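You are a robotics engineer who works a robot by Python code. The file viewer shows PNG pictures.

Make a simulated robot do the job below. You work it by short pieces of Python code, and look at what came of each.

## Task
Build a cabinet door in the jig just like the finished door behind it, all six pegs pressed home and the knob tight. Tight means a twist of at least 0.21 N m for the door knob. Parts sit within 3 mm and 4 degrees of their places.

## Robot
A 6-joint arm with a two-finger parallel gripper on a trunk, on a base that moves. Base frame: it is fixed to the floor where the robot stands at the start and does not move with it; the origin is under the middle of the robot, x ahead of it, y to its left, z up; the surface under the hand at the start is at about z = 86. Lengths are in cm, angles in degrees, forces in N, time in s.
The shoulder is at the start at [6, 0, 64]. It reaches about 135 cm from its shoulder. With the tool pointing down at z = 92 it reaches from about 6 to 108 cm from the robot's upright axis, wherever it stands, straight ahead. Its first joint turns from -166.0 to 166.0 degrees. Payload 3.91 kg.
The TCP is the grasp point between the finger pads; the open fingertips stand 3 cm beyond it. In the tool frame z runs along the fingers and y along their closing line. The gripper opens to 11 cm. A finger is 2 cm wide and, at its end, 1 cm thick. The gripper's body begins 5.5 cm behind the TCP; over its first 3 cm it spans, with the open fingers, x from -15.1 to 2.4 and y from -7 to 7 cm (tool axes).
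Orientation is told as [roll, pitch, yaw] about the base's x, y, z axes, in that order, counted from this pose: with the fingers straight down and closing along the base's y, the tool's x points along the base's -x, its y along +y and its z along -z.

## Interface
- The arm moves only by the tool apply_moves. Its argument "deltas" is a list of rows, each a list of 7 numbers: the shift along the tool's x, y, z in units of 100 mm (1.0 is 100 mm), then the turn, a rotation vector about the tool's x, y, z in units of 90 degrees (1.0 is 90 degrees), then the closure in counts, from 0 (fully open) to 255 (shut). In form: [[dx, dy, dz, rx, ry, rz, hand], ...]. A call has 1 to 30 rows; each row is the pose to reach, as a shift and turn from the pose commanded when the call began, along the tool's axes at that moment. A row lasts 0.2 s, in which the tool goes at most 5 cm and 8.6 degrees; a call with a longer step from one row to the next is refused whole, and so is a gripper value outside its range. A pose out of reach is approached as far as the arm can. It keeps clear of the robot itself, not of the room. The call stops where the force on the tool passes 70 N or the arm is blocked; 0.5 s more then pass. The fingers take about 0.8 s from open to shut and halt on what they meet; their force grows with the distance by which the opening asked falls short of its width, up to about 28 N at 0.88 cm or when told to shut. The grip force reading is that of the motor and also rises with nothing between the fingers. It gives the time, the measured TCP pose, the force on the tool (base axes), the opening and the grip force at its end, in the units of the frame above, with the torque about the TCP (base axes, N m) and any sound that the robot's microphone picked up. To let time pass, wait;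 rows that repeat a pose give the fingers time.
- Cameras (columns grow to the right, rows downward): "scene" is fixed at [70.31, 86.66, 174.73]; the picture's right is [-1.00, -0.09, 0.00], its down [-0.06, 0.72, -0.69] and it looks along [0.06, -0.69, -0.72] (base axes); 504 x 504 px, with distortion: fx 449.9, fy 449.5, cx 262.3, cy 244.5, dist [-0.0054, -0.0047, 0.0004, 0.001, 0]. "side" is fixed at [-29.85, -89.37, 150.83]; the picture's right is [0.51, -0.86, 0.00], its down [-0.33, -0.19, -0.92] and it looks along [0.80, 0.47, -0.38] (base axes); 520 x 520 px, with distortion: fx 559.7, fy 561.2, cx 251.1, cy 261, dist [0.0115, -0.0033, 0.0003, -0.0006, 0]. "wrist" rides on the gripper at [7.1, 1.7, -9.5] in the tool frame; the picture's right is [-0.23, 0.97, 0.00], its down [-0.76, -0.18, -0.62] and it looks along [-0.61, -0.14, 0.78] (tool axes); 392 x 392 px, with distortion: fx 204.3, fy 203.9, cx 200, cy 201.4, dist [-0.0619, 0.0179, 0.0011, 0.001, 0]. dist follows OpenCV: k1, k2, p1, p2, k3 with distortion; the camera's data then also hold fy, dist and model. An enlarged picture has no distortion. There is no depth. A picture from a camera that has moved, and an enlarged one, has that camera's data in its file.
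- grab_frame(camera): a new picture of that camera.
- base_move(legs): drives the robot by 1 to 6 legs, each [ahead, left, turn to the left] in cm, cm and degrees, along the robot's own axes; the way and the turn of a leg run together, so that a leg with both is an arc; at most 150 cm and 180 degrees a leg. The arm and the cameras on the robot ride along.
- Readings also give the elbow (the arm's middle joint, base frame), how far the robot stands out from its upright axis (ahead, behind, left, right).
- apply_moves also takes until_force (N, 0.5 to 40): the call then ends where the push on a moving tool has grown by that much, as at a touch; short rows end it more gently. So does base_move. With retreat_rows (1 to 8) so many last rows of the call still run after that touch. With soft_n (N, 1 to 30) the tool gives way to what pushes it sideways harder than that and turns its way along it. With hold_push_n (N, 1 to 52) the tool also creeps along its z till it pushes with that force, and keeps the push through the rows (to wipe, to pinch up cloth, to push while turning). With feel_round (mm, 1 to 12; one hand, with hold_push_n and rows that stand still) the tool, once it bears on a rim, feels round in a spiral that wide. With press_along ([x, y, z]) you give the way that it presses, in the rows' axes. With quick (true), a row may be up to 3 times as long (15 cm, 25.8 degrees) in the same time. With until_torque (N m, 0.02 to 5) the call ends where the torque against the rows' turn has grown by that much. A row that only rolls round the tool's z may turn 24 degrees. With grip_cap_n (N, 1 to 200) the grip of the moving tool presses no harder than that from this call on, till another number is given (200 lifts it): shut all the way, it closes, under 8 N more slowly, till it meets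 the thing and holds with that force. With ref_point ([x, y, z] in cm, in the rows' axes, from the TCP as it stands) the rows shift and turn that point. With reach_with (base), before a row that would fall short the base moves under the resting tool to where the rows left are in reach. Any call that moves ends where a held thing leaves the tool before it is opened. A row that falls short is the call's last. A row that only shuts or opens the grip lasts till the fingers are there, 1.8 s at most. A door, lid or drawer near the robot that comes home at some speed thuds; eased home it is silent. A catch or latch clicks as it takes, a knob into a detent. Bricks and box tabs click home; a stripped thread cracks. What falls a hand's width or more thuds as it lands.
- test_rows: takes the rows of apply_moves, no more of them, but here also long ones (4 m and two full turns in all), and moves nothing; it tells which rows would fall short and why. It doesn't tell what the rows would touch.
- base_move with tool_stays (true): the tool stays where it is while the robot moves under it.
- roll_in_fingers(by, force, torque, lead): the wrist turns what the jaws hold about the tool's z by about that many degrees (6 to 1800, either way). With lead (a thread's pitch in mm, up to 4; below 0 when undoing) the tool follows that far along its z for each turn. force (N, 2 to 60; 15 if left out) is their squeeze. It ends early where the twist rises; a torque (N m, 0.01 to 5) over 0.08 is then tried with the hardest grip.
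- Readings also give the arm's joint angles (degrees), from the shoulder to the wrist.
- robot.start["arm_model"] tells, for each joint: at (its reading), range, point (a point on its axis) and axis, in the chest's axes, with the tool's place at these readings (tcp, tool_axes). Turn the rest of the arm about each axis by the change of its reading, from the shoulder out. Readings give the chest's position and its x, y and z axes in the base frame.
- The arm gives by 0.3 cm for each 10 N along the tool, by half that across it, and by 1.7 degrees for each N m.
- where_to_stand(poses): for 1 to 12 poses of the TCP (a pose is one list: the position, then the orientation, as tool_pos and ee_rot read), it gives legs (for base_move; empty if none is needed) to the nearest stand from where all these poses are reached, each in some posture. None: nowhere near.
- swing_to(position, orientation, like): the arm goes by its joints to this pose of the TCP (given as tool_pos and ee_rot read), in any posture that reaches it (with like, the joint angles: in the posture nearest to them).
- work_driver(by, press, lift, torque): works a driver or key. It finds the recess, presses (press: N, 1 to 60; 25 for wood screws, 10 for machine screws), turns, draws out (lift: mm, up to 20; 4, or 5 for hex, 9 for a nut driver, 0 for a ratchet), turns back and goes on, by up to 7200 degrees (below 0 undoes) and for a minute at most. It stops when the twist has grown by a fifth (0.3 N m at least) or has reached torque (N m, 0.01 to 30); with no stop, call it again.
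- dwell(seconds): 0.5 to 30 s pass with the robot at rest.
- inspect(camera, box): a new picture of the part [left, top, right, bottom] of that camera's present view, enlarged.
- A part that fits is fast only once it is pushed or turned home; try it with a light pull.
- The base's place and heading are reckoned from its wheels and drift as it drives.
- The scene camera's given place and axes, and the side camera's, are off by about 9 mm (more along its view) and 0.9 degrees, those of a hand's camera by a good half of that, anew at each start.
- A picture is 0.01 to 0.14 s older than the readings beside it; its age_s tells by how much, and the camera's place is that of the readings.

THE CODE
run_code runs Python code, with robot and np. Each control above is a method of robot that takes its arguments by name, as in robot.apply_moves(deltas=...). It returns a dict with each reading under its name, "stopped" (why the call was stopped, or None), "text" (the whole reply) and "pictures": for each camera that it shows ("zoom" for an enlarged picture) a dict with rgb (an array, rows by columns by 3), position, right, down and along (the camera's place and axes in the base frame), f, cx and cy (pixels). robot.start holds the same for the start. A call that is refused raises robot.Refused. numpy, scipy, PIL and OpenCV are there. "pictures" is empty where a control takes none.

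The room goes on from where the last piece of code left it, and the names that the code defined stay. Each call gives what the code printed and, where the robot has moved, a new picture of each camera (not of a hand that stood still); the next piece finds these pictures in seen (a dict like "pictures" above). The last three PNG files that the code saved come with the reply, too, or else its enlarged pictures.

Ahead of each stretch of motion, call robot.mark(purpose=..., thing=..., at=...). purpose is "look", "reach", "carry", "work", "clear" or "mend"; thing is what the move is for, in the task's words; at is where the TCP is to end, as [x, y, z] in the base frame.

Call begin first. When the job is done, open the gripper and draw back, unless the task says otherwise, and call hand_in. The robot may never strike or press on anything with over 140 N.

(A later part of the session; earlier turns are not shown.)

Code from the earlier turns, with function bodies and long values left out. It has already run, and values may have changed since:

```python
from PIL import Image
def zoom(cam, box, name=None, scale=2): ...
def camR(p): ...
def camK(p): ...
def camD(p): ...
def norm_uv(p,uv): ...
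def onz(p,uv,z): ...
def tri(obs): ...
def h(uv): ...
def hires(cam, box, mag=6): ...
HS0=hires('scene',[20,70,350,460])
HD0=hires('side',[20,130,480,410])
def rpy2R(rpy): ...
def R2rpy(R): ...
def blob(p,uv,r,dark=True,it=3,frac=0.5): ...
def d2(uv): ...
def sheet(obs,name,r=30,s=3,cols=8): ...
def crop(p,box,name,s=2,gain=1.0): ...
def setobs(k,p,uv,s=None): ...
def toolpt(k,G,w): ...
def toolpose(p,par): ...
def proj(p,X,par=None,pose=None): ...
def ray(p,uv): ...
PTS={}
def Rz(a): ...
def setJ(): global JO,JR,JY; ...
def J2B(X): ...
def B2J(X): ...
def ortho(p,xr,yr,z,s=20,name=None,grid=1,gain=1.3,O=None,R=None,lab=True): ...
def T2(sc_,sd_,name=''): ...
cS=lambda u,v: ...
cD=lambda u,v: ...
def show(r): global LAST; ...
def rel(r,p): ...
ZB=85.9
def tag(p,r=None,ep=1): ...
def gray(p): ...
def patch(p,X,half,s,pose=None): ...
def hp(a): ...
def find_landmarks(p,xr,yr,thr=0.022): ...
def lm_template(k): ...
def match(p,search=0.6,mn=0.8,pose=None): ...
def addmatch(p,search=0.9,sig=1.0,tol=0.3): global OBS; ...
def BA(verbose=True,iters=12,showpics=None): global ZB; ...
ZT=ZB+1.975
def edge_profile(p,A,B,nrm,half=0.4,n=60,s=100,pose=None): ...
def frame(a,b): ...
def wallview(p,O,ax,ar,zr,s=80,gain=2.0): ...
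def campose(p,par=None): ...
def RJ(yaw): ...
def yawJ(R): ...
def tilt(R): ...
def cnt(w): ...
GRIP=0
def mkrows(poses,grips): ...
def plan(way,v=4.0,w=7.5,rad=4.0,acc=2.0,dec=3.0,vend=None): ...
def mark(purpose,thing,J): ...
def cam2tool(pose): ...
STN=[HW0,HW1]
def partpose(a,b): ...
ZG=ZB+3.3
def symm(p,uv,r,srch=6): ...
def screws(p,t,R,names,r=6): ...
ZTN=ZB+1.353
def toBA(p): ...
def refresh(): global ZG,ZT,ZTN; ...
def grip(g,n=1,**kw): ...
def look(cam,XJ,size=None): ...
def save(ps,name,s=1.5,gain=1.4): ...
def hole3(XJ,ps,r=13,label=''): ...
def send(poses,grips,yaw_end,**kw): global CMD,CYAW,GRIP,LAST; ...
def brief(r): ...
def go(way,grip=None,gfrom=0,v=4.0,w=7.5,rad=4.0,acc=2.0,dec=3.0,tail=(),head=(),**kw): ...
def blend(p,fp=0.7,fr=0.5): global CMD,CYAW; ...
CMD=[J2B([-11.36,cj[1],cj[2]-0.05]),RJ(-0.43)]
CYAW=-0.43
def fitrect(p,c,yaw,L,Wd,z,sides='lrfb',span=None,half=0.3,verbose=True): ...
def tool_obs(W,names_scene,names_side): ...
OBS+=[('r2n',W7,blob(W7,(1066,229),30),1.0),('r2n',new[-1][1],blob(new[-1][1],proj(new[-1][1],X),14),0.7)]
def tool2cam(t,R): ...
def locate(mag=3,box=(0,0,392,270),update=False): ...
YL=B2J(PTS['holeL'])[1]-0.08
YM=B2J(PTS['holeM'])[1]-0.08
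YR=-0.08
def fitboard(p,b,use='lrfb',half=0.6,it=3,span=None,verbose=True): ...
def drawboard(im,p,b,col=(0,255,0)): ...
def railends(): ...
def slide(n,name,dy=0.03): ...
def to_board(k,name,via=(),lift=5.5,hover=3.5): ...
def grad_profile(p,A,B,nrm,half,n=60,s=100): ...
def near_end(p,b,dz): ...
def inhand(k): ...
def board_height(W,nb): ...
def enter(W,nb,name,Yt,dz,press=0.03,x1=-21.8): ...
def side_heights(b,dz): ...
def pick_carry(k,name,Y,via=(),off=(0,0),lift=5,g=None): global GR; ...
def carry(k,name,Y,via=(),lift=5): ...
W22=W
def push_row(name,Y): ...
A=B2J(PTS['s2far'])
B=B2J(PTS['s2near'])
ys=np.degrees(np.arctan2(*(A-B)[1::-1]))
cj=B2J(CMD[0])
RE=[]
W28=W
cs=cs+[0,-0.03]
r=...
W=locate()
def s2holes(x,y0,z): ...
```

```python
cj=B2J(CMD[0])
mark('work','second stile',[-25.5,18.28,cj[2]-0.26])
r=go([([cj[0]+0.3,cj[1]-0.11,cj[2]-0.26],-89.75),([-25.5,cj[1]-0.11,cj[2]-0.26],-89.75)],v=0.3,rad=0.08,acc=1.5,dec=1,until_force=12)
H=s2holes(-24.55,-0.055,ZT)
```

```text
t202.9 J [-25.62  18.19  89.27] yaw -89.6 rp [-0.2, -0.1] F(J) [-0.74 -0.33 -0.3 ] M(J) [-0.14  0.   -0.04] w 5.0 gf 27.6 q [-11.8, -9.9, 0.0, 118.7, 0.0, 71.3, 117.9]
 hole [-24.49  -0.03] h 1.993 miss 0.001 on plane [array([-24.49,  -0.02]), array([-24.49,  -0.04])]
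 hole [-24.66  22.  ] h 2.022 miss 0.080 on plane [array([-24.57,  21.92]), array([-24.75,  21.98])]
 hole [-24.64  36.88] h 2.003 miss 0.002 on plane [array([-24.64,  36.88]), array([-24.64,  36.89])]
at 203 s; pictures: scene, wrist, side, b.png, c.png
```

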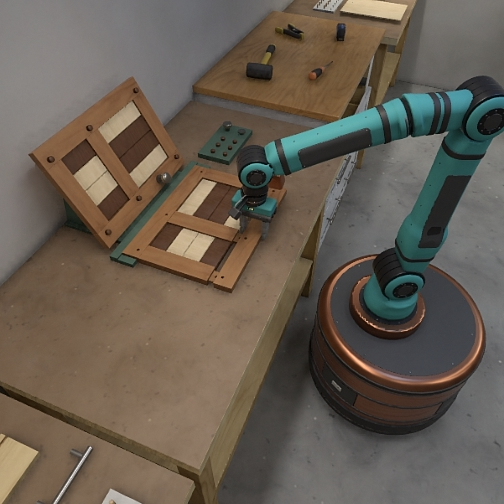

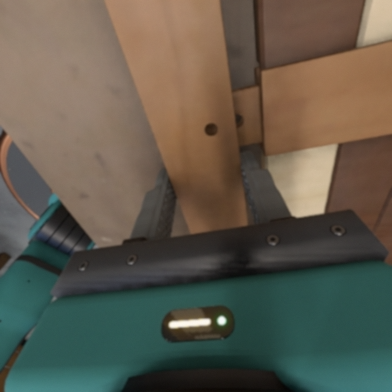

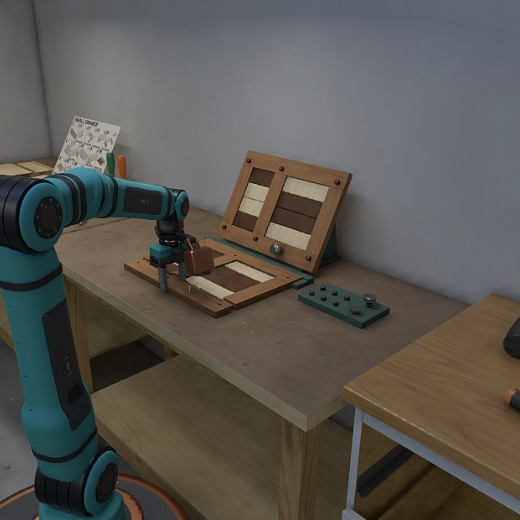

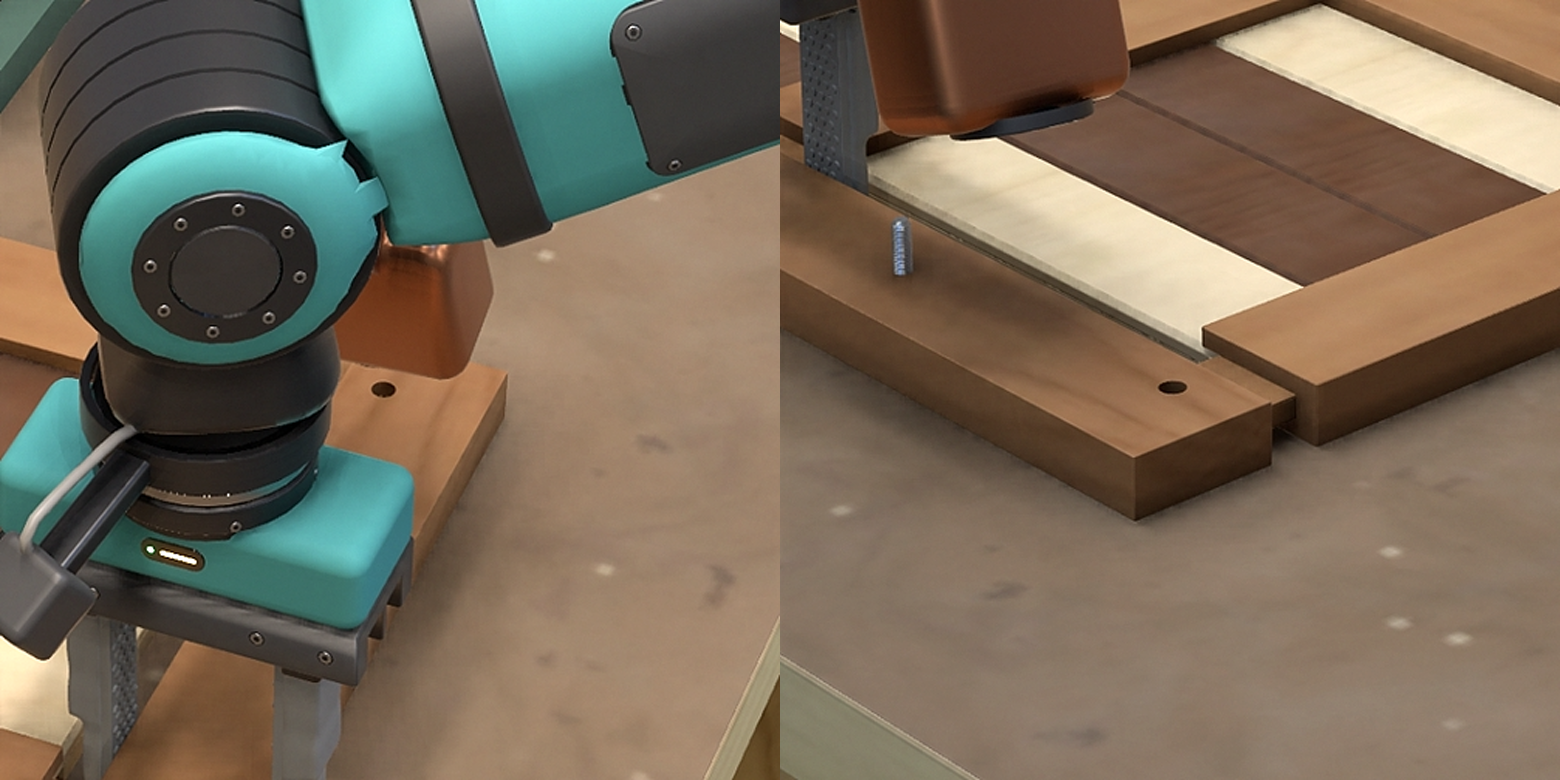

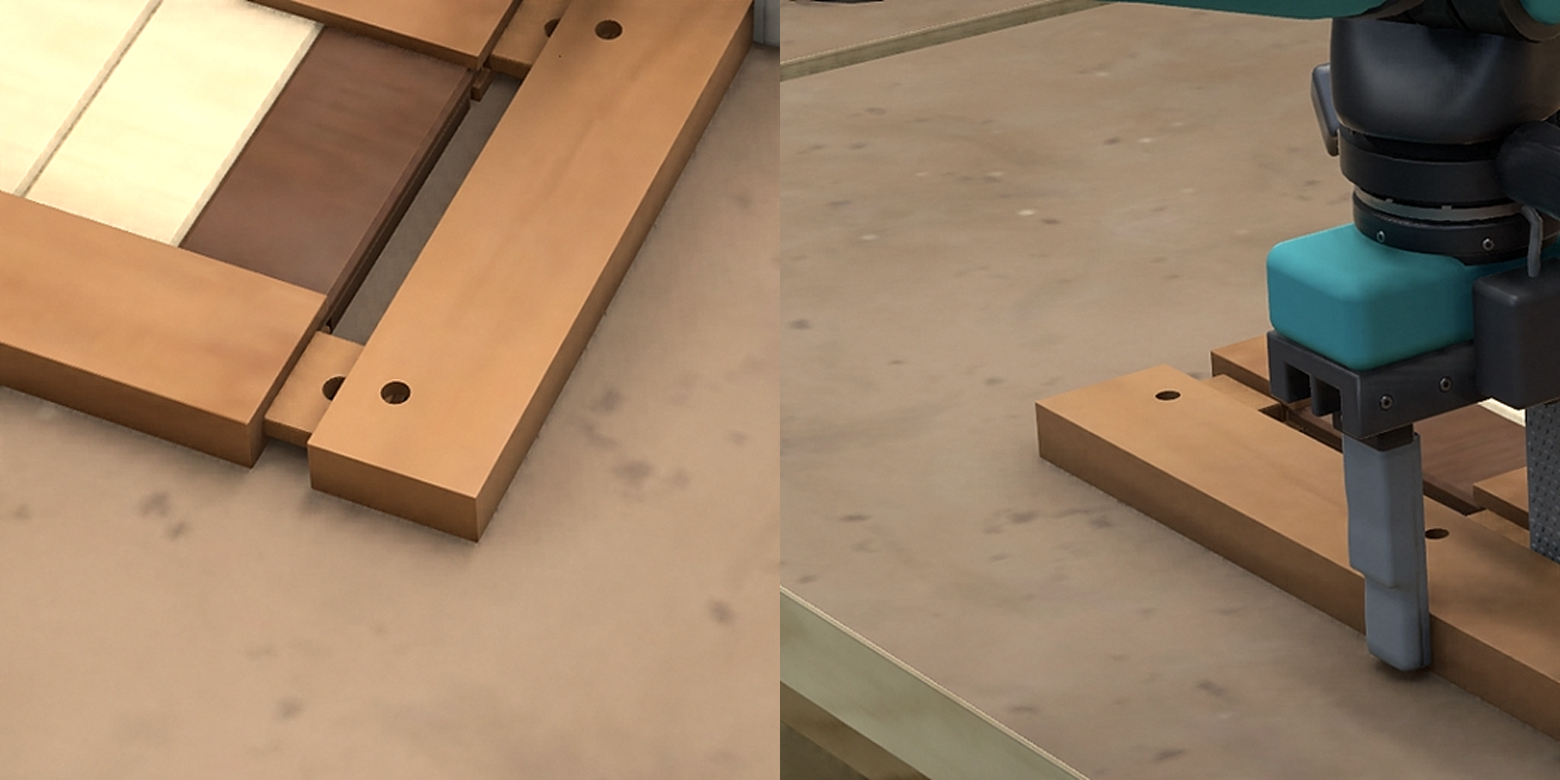

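```python
cj=B2J(CMD[0])
mark('clear','second stile',[cj[0],cj[1],ZG+3.2])
grip(cnt(5.7))
mark('reach','second stile',[-29.8,18.4,ZG+0.1])
go([([cj[0],cj[1],ZG+3.5],-90),([-29.8,18.4,ZG+3.5],-90),([-29.8,18.4,ZG+0.1],-90)],grip=255,gfrom=5,v=1.0,rad=1.1,acc=1.5,dec=2)
mark('work','second stile',[-27.3,18.4,ZG+0.1])
r=go([([-26.6,18.4,ZG+0.1],-90)],v=0.35,acc=1,dec=2,until_force=20)
H=s2holes(-22.87,-0.07,ZT)
```

```text
t203.5 J [-25.62  18.2   89.27] yaw -89.6 rp [-0.2, -0.1] F(J) [-0.4  0.3  0.9] M(J) [-0.02 -0.02  0.02] w 5.67 gf 0.0 q [-11.8, -9.9, 0.0, 118.7, 0.0, 71.4, 117.9]
   > mean force: [-0.28, 0.05, -0.38]
t206.5 J [-29.89  18.33  89.32] yaw -89.9 rp [0.1, 0.0] F(J) [-1.13  0.29  0.4 ] M(J) [-0.01 -0.02 -0.03] w 0.0 gf 21.5 q [-14.6, -13.7, 0.0, 121.9, -0.1, 71.7, 121.2]
t209.5 J [-27.35  18.42  89.39] yaw -90.2 rp [-0.9, 0.0] F(J) [-8.64 -1.12  0.7 ] M(J) [-0.09  0.18  0.05] w 0.0 gf 21.2 q [-12.7, -11.1, 0.0, 119.6, 0.4, 72.2, 119.3]
   > stopped in row 11: the force on the tool changed by as much as was asked; the commanded pose now lies on the row's line, as far along as the tool got
 hole [-22.95  -0.21] h 2.139 miss 0.078 on plane [array([-22.82,  -0.45]), array([-22.89,  -0.05])]
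 hole [-22.8   21.79] h 1.890 miss 0.045 on plane [array([-22.89,  21.93]), array([-22.87,  21.62])]
 hole [-22.4   36.44] h 1.701 miss 0.352 on plane [array([-22.89,  36.89]), array([-22.27,  36.11])]
at 209 s; pictures: scene, wrist, side, b.png, c.png
```

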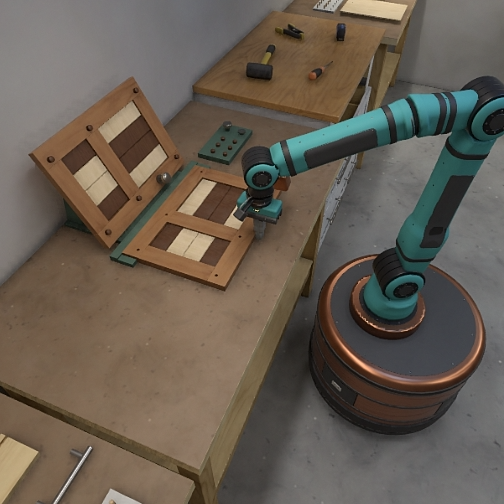

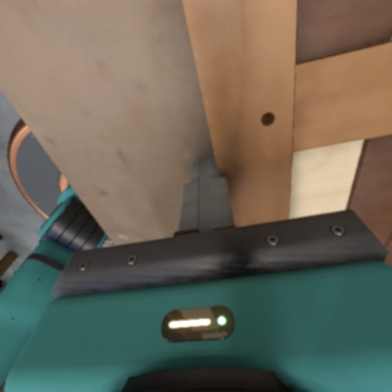

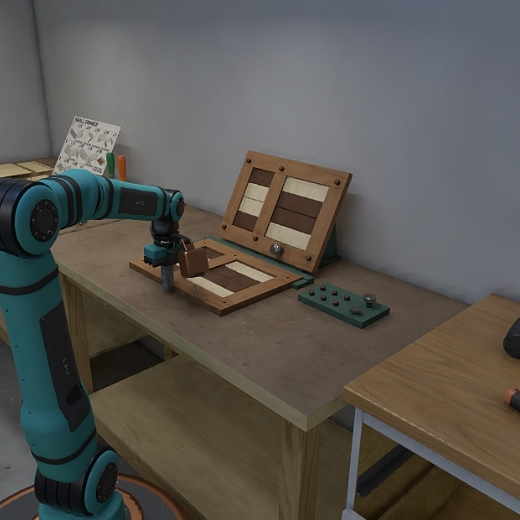

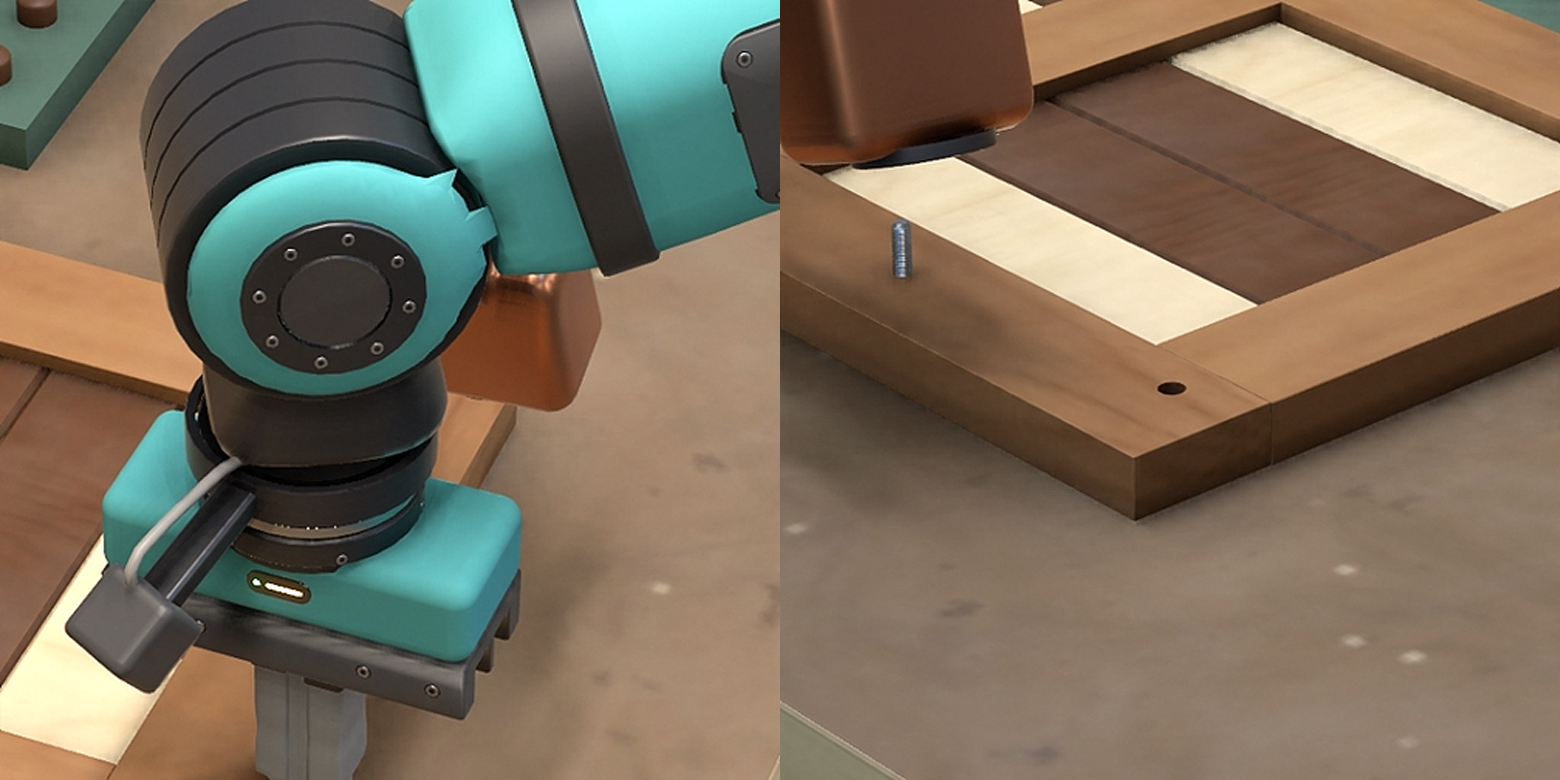

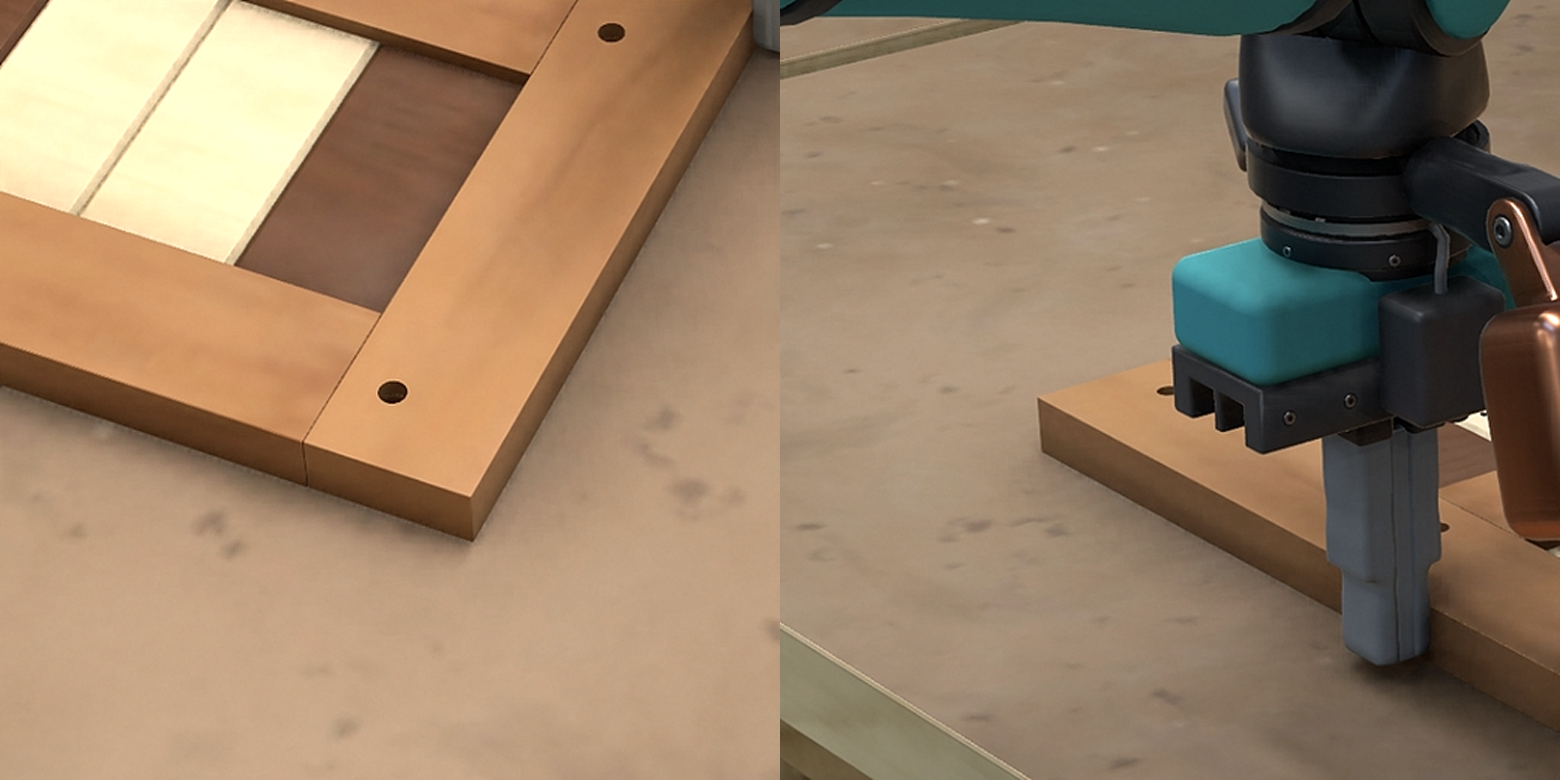

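```python
for i in (10,13,16,19,20,28):
    p=STN[i]
    for k,uv,c,off in p['m']: OBS.append((k,p,uv,1.3))
    toBA(p)
OBS.append(('s2mid',W28,blob(W28,(663,359),24),1.0))
BA(); refresh()
PEG={}
for k,(a,b) in {'f1':((582,242),(906,468)),'f2':((597,224),(941,483)),'f3':((612,206),(978,498)),'n1':((619,252),(872,483)),'n2':((633,233),(907,498)),'n3':((648,215),(945,514))}.items():
    PEG[k]=B2J(tri([(HS0,d2(a)),(HD0,d2(b))])[0]); print(k,PEG[k],PEG[k][2]-ZB)
print('block top',B2J(tri([(HS0,d2((630,274))),(HD0,d2((832,490)))])[0])-[0,0,ZB],B2J(tri([(HS0,d2((701,181))),(HD0,d2((1024,575)))])[0])-[0,0,ZB])
def billboard(p,XJ,half=1.6,zr=(-0.6,2.0),s=130,gain=2.0):
    o=campose(p)[0]; X=J2B(XJ); d=X-o; d[2]=0; d/=np.linalg.norm(d)
    return wallview(p,X,[-d[1],d[0],0],(-half,half),zr,s,float(gain))
Image.fromarray(np.hstack([billboard(HD0,[*PEG[k][:2],ZB+2.0]) for k in ('n1','f1','n3')])).save('a.png')
ROS=B2J(tri([(HS0,d2((669,186))),(HD0,d2((1003,534)))])[0]); KNB=B2J(tri([(HS0,d2((625,162))),(HD0,d2((1047,495)))])[0]); print(ROS,KNB)
Image.fromarray(np.hstack([billboard(HD0,[*ROS[:2],ZB+2.0],2.2,(-1,4),120,2.5),billboard(HD0,[*KNB[:2],ZB+2.0],2.2,(-1,4),120,2.5)])).save('b.png')
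ortho(W22,(-6,6),(-22,-8),ZB+3.0,s=70,name='c.png',gain=1.8);
```

```text
scene 0 253 med 0.21 
side 0 253 med 0.21 
wrist 0 101 med 0.34 T_tmp(-5.4,1.9)
wrist 1 103 med 0.28 
scene 2 155 med 0.19 
side 2 130 med 0.24 
wrist 2 29 med 0.31 
wrist 5 14 med 0.59 
wrist 3 16 med 0.48 
wrist 4 23 med 0.23 
scene 7 2 med 0.26 
side 7 3 med 0.16 
wrist 7 12 med 0.31 
wrist 6 16 med 0.33 
wrist 10 7 med 0.35 
wrist 13 18 med 0.38 
wrist 16 10 med 0.31 
wrist 19 9 med 0.33 
wrist 20 10 med 0.19 
wrist 28 12 med 0.43 
scene [ 0.62 -0.09 -1.38  0.11  0.91 -0.84] +- [0.09 0.07 0.12 0.02 0.04 0.03]
side [-0.54  0.11 -0.58  0.09  0.09 -0.52] +- [0.11 0.07 0.13 0.01 0.04 0.02]
wrist [ 0.67 -0.38 -1.41 -0.01 -0.04 -0.5 ] +- [0.02 0.01 0.07 0.06 0.05 0.05]
G [ 2.31  2.52  4.59 -6.3   0.56  1.65 -4.76  0.97  3.01] +- [0.02 0.01 0.01 0.06 0.01 0.02 0.06 0.03 0.05]
ep0 [-0.28  0.04 -0.28] +- [0.09 0.09 0.16]
dp0 [-0.    0.    0.01  0.01  0.03 -0.01] +- [0.08 0.08 0.03 0.04 0.06 0.15]
dp1 [-0.09  0.06 -0.03 -0.08  0.06 -0.03] +- [0.03 0.03 0.03 0.05 0.07 0.05]
zb [85.9] +- [0.07]
dp2 [ 0.07  0.02  0.08 -0.03 -0.   -0.08] +- [0.03 0.03 0.03 0.06 0.07 0.06]
dp3 [-0.01 -0.    0.05 -0.01 -0.    0.08] +- [0.03 0.03 0.03 0.08 0.11 0.07]
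dp4 [-0.08  0.04 -0.11 -0.    0.    0.04] +- [0.03 0.03 0.03 0.07 0.11 0.07]
dp5 [ 0.07 -0.08 -0.03 -0.01 -0.03  0.04] +- [0.04 0.04 0.03 0.11 0.1  0.07]
dp6 [-0.05 -0.04 -0.01  0.04 -0.01 -0.02] +- [0.03 0.03 0.03 0.08 0.11 0.06]
dp7 [ 0.   -0.05  0.    0.01  0.08 -0.01] +- [0.03 0.03 0.03 0.08 0.08 0.08]
dp10 [-0.04 -0.03  0.03  0.01  0.02  0.03] +- [0.03 0.03 0.03 0.12 0.11 0.1 ]
dp13 [-0.02 -0.1  -0.05 -0.02  0.01 -0.06] +- [0.04 0.05 0.03 0.1  0.09 0.07]
dp16 [ 0.    0.06  0.04 -0.01 -0.02  0.02] +- [0.03 0.04 0.05 0.11 0.12 0.11]
dp19 [ 0.13  0.06  0.01  0.   -0.01  0.08] +- [0.03 0.04 0.05 0.11 0.12 0.11]
dp20 [ 0.06  0.04  0.04  0.01 -0.04 -0.  ] +- [0.05 0.05 0.06 0.11 0.11 0.12]
dp28 [-0.01  0.01 -0.03 -0.06 -0.01 -0.04] +- [0.05 0.05 0.05 0.1  0.11 0.09]
stile 1.9987876245625245
tenon 1.3654176202590946
J [ 97.09 -26.46   0.  ] -16.56293690240274
f1 [  1.49 -11.47  88.57] 2.6782052164904115
f2 [  1.51 -15.41  88.51] 2.6100290544873985
f3 [  1.51 -19.43  88.51] 2.608323970911613
n1 [ -3.04 -11.46  88.52] 2.626754331548227
n2 [ -2.98 -15.38  88.52] 2.6218588989220137
n3 [ -2.99 -19.47  88.48] 2.5796480002043154
block top [-5.46 -9.06  1.9 ] [ -5.47 -29.51   1.84]
[ -3.03 -25.44  88.88] [  2.59 -25.52  90.62]
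at 209 s; pictures: a.png, b.png, c.png
```

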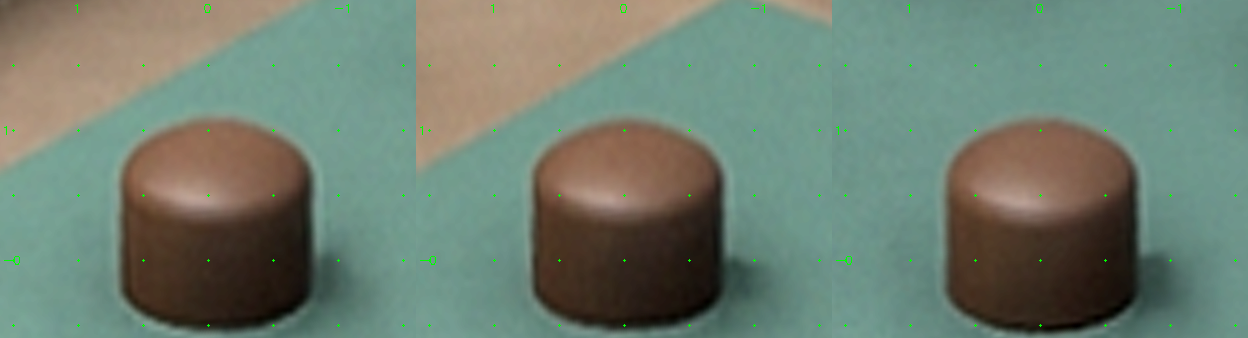

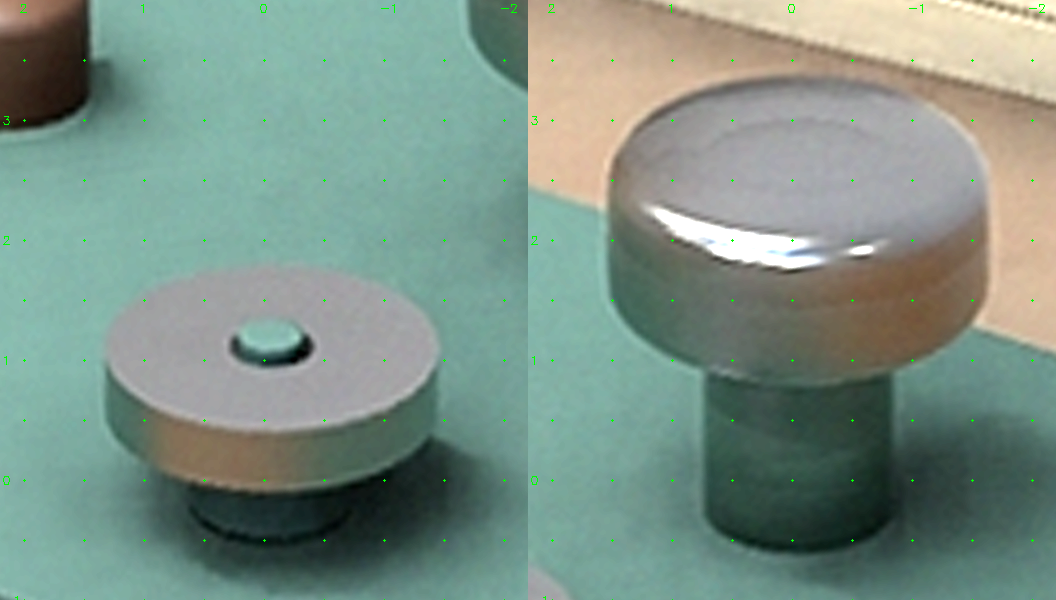

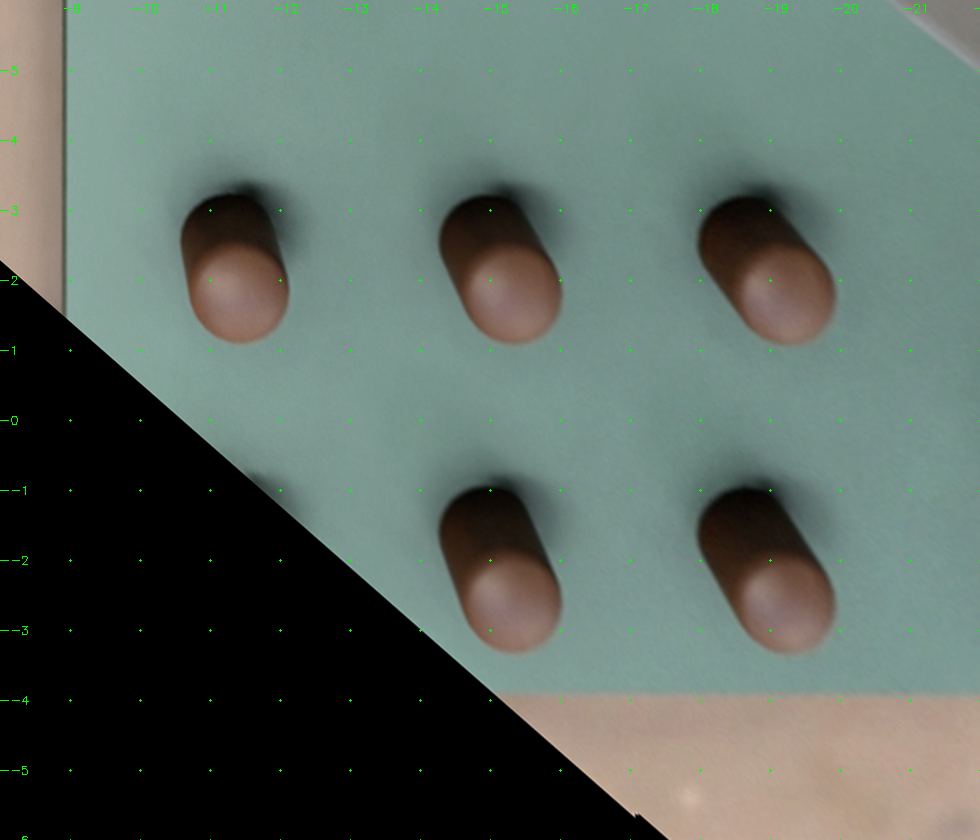

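```python
def axis_fit(ps,XJ,r,z0,z1,half=0.22,verbose=True,label=''):
    """upright axis of a round thing of radius r between heights z0, z1, from its outline"""
    X=np.array(XJ[:2],float)
    for it in range(2):
        A=[];b=[];info=[]
        for p in ps:
            o=B2J(campose(p)[0]); d=X-o[:2]; d/=np.linalg.norm(d); n=np.array([-d[1],d[0]]); nb_=JR@[n[0],n[1],0]
            e=[edge_profile(p,J2B([*(X+s*r*n),z0]),J2B([*(X+s*r*n),z1]),nb_,half if it==0 else 0.1,n=20) for s in (1,-1)]
            A.append(n); b.append((e[0][0]+e[1][0])/2); info.append((round(2*r+e[0][0]-e[1][0],2),round(min(e[0][1],e[1][1]),1)))
        dx=np.linalg.lstsq(np.array(A),np.array(b),rcond=None)[0]; X=X+dx
    if verbose: print(label,X,'dia,contrast',info,'res',np.round(np.array(A)@dx-b,3))
    return X
for k in PEG: PEG[k][:2]=axis_fit([HS0,HD0],PEG[k],0.74,ZB+1.95,ZB+2.55,label=k)
ROS[:2]=axis_fit([HS0,HD0],ROS,1.4,ZB+2.7,ZB+3.0,label='washer'); KNB[:2]=axis_fit([HS0,HD0],KNB,1.6,ZB+3.7,ZB+4.4,label='knob')
ZP=ZB+4.97
cj=B2J(CMD[0]); print(cj,CYAW,tilt(CMD[1]))
g=PEG['f1'][:2]
mark('reach','peg',[*g,ZP])
r=go([([cj[0]-0.8,cj[1],ZG+7.5],-90),([g[0],g[1],ZP+6],-90),([*g,ZP+2.0],-90)],grip=cnt(2.8),gfrom=5,v=4.3,rad=3.0,acc=3,dec=4)
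W=locate(); Image.fromarray(W['rgb']).save('a.png')
HOLE={}
for nm,x in (('F',0.04),('N',-22.88)):
    for y,s in ((-0.07,'R'),(21.89,'M'),(36.87,'L')):
        a=[look(c,[x,y,ZT]) for c in ('scene','side')]; HOLE[nm+s]=hole3([x,y,ZT],a,r=11,label=nm+s)[:2]
```

```text
f1 [  1.52 -11.48] dia,contrast [(np.float64(1.49), np.float64(7.7)), (np.float64(1.47), np.float64(11.3))] res [ 0. -0.]
f2 [  1.52 -15.47] dia,contrast [(np.float64(1.48), np.float64(7.2)), (np.float64(1.47), np.float64(9.7))] res [ 0. -0.]
f3 [  1.52 -19.47] dia,contrast [(np.float64(1.49), np.float64(6.4)), (np.float64(1.48), np.float64(9.2))] res [-0.  0.]
n1 [ -2.97 -11.48] dia,contrast [(np.float64(1.48), np.float64(6.5)), (np.float64(1.47), np.float64(10.7))] res [-0. -0.]
n2 [ -2.97 -15.47] dia,contrast [(np.float64(1.48), np.float64(8.8)), (np.float64(1.47), np.float64(9.8))] res [ 0. -0.]
n3 [ -2.97 -19.47] dia,contrast [(np.float64(1.48), np.float64(6.6)), (np.float64(1.47), np.float64(8.7))] res [-0.  0.]
washer [ -2.96 -25.46] dia,contrast [(np.float64(2.79), np.float64(2.7)), (np.float64(2.79), np.float64(2.6))] res [-0.  0.]
knob [  2.58 -25.58] dia,contrast [(np.float64(3.11), np.float64(2.3)), (np.float64(3.17), np.float64(6.8))] res [0. 0.]
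[-27.33  18.42  89.31] -90.0 [0. 0.]
t213.7 J [  1.88 -11.56  92.84] yaw -90.1 rp [0.1, -0.1] F(J) [-0.27  0.55  0.6 ] M(J) [ 0.03  0.02 -0.03] w 2.79 gf 0.0 q [22.4, 10.2, 0.0, 92.8, 0.0, 76.7, 84.3]
loc 30: n=11/11 med 0.76 TCP [  1.78 -11.53  92.91] yaw -90.20 tilt [ 0.08 -0.11] | true-cmd [ 0.26 -0.05  0.05] [-0.11 -0.08 -0.2 ] | true-read [-0.09  0.03  0.07] [-0.01  0.02 -0.07] sd 0.039
FR hole [ 0.05 -0.07] h 2.000 miss 0.006 on plane [array([ 0.06, -0.08]), array([ 0.04, -0.08])]
FM hole [ 0.05 21.9 ] h 1.998 miss 0.003 on plane [array([ 0.06, 21.9 ]), array([ 0.04, 21.89])]
FL hole [ 0.04 36.89] h 1.994 miss 0.009 on plane [array([ 0.02, 36.9 ]), array([ 0.04, 36.88])]
NR hole [-22.93  -0.05] h 1.995 miss 0.004 on plane [array([-22.94,  -0.04]), array([-22.93,  -0.05])]
NM hole [-22.92  21.92] h 1.987 miss 0.005 on plane [array([-22.93,  21.94]), array([-22.93,  21.9 ])]
NL hole [-22.93  36.91] h 1.995 miss 0.003 on plane [array([-22.94,  36.92]), array([-22.94,  36.9 ])]
at 214 s; pictures: scene, wrist, side, a.png
```

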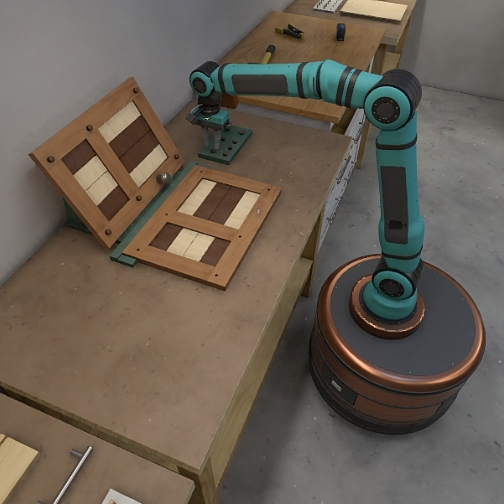

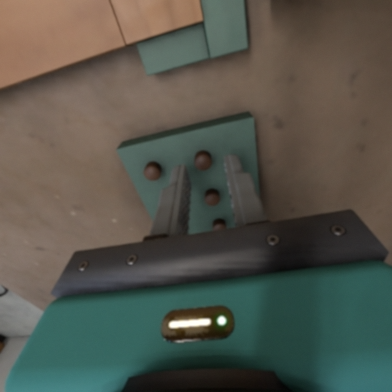

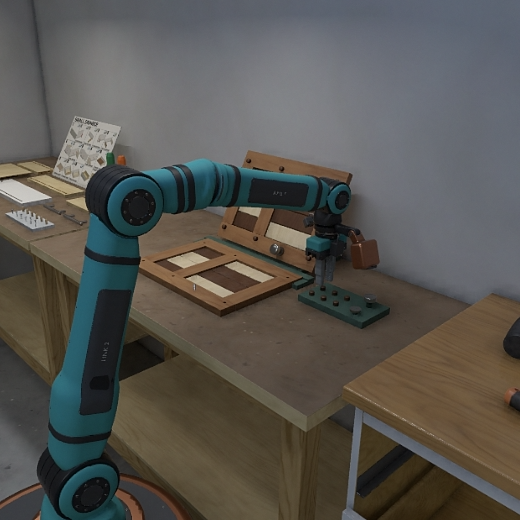

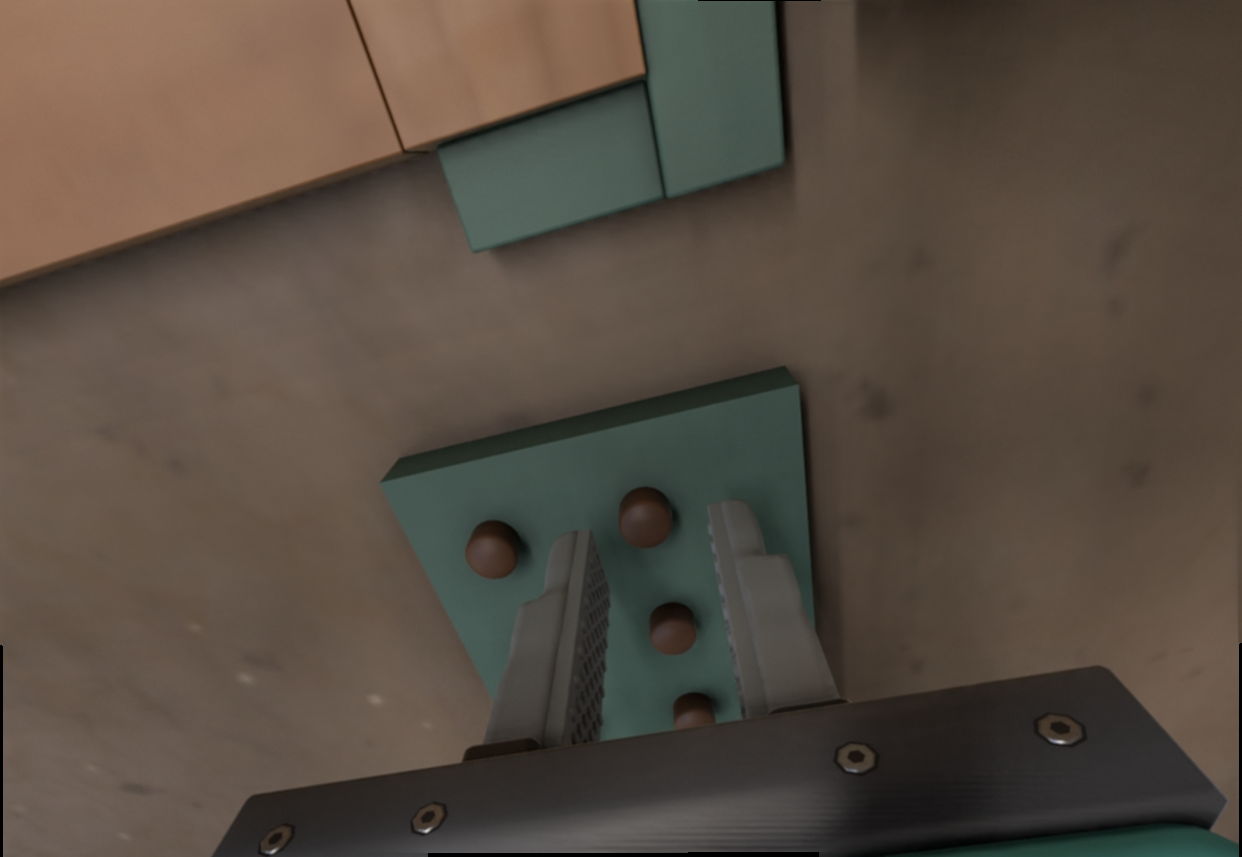

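```python
blend(W,0.8,0.0)
r=go([([*g,ZP+1.0],-90),([*g,ZP],-90)],v=0.7,rad=0.4,acc=1,dec=2)
W=locate(); Image.fromarray(W['rgb']).resize((828,571)).save('a.png')
t,R=W['true']; tip=B2J(t+R@[0,0,2.6]); print('fingertips-peg',tip[:2]-g,'tip height over block',tip[2]-0.4-ZB-1.8)
save([look('scene',[*g,ZB+3],50),look('side',[*g,ZB+3],50)],'b.png',gain=1.8)
```

```text
t214.9 J [  1.48 -11.56  90.93] yaw -90.1 rp [0.1, 0.0] F(J) [ 0.27  0.5  -0.9 ] M(J) [-0.01  0.03  0.  ] w 2.79 gf 0.1 q [22.4, 10.2, 0.0, 94.9, 0.0, 74.7, 84.3]
loc 31: n=6/6 med 0.45 TCP [  1.39 -11.46  90.98] yaw -90.25 tilt [0.05 0.01] | true-cmd [-0.13  0.02  0.11] [ 0.01 -0.05 -0.25] | true-read [-0.09  0.1   0.05] [ 0.01  0.05 -0.11] sd 0.047
fingertips-peg [-0.12  0.02] tip height over block 0.27987805499725193
at 215 s; pictures: scene, wrist, side, a.png, b.png
```

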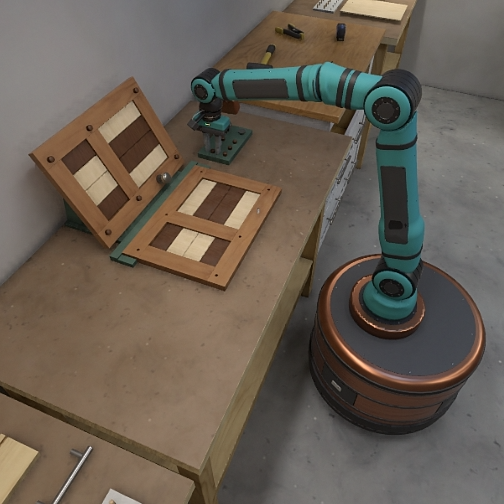

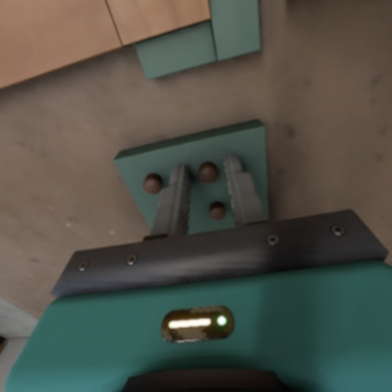

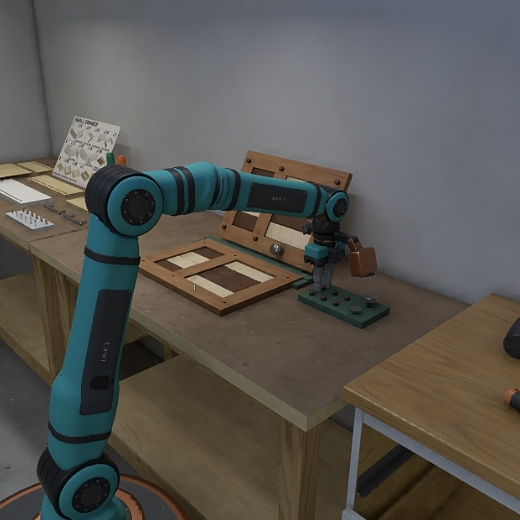

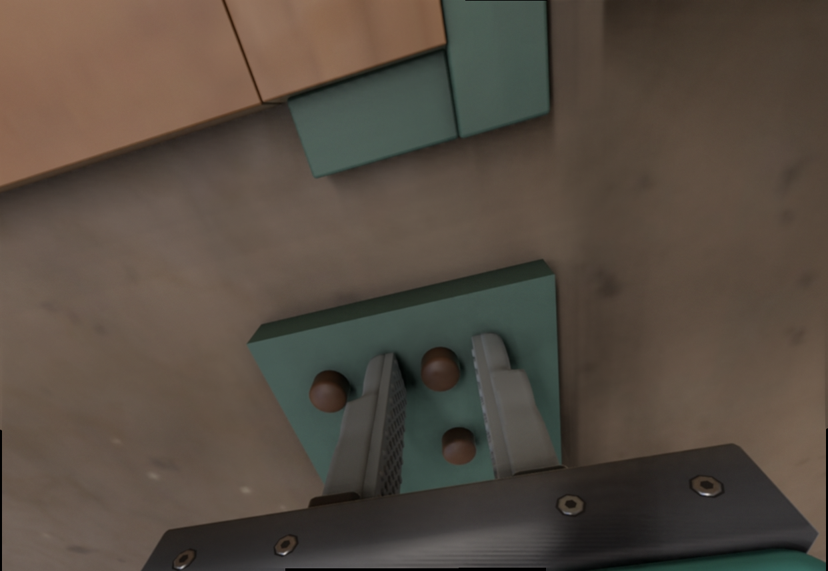

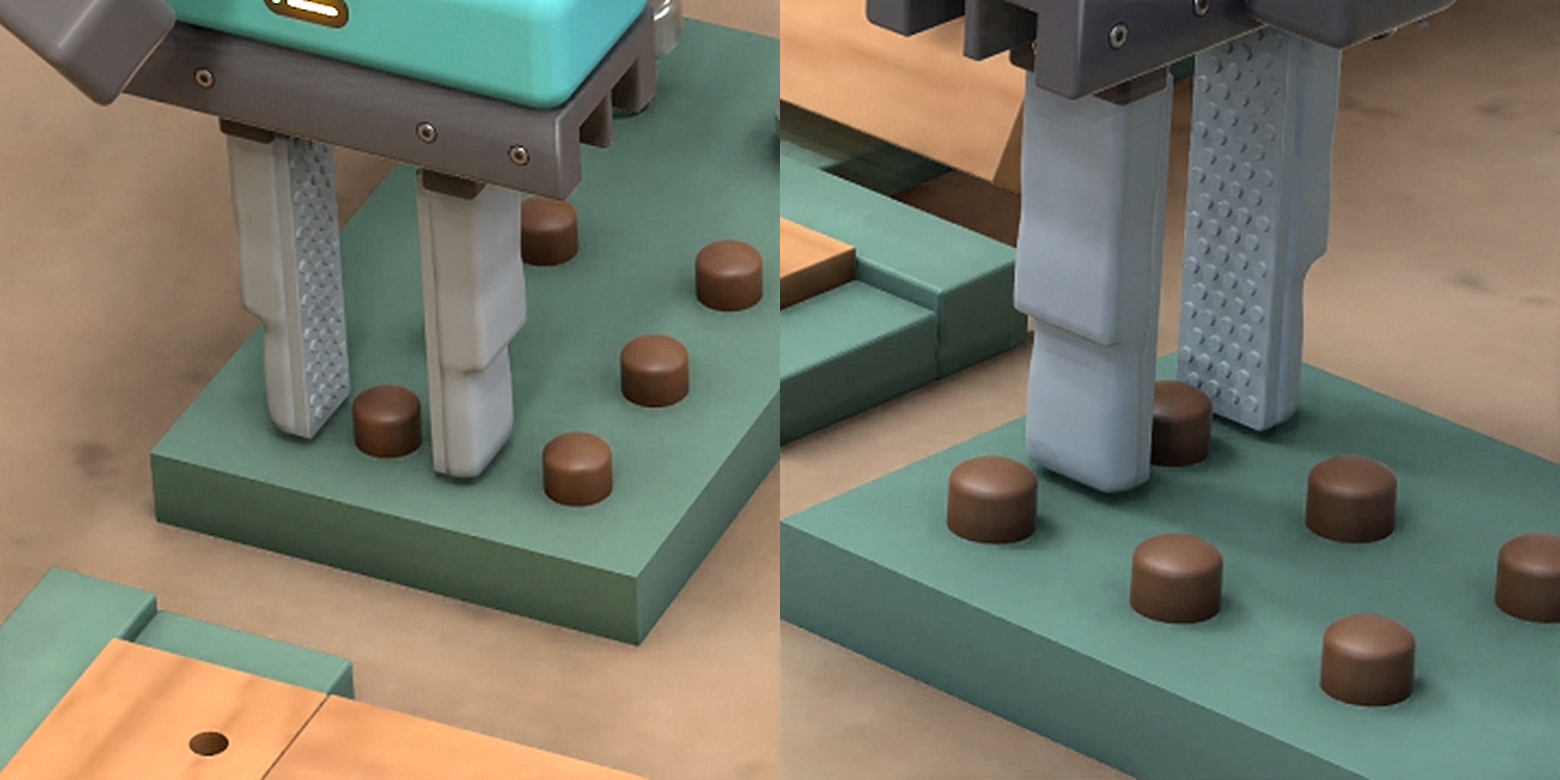

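```python
blend(W,0.65,0.0)
r=send([(J2B([*g,ZP]),RJ(-90))]+[(J2B([*g,ZP]),RJ(-90))]*1,[GRIP,255],-90)
GR=dict(t=np.array(r['tool_pos']),R=rpy2R(r['ee_rot']),w=r['width']); assert 1.2<r['width']<1.6
hx=HOLE['FR']
mark('carry','peg',[*hx,ZP+2.5])
r=go([([*g,ZP+5.2],-90),([*hx,ZP+5.2],-90),([*hx,ZP+2.5],-90)],v=2.2,rad=[2.2,1.8],acc=3,dec=4,tail=[255])
W=locate(); Image.fromarray(W['rgb']).save('a.png')
ps=[look('scene',[*hx,ZB+3.5],45),look('side',[*hx,ZB+3.5],45)]; save(ps,'b.png',gain=1.8)
```

```text
t215.5 J [  1.64 -11.46  90.93] yaw -89.7 rp [0.0, 0.0] F(J) [1.03 0.41 0.  ] M(J) [-0.   -0.02  0.01] w 1.36 gf 28.2 q [22.4, 10.3, 0.0, 94.7, 0.0, 74.7, 83.8]
t218.3 J [ 0.07  0.16 93.46] yaw -89.7 rp [0.0, 0.0] F(J) [0.19 0.06 0.4 ] M(J) [-0.01 -0.01  0.03] w 1.36 gf 27.5 q [12.7, 8.2, 0.0, 94.7, 0.0, 76.8, 93.5]
loc 32: n=4/4 med 0.23 TCP [ 0.03  0.16 93.47] yaw -89.72 tilt [-0.02 -0.  ] | true-cmd [-0.03  0.23  0.11] [-0.    0.02  0.28] | true-read [-0.04  0.    0.01] [-0.    0.02  0.02] sd 0.047
at 218 s; pictures: scene, wrist, side, a.png, b.png
```

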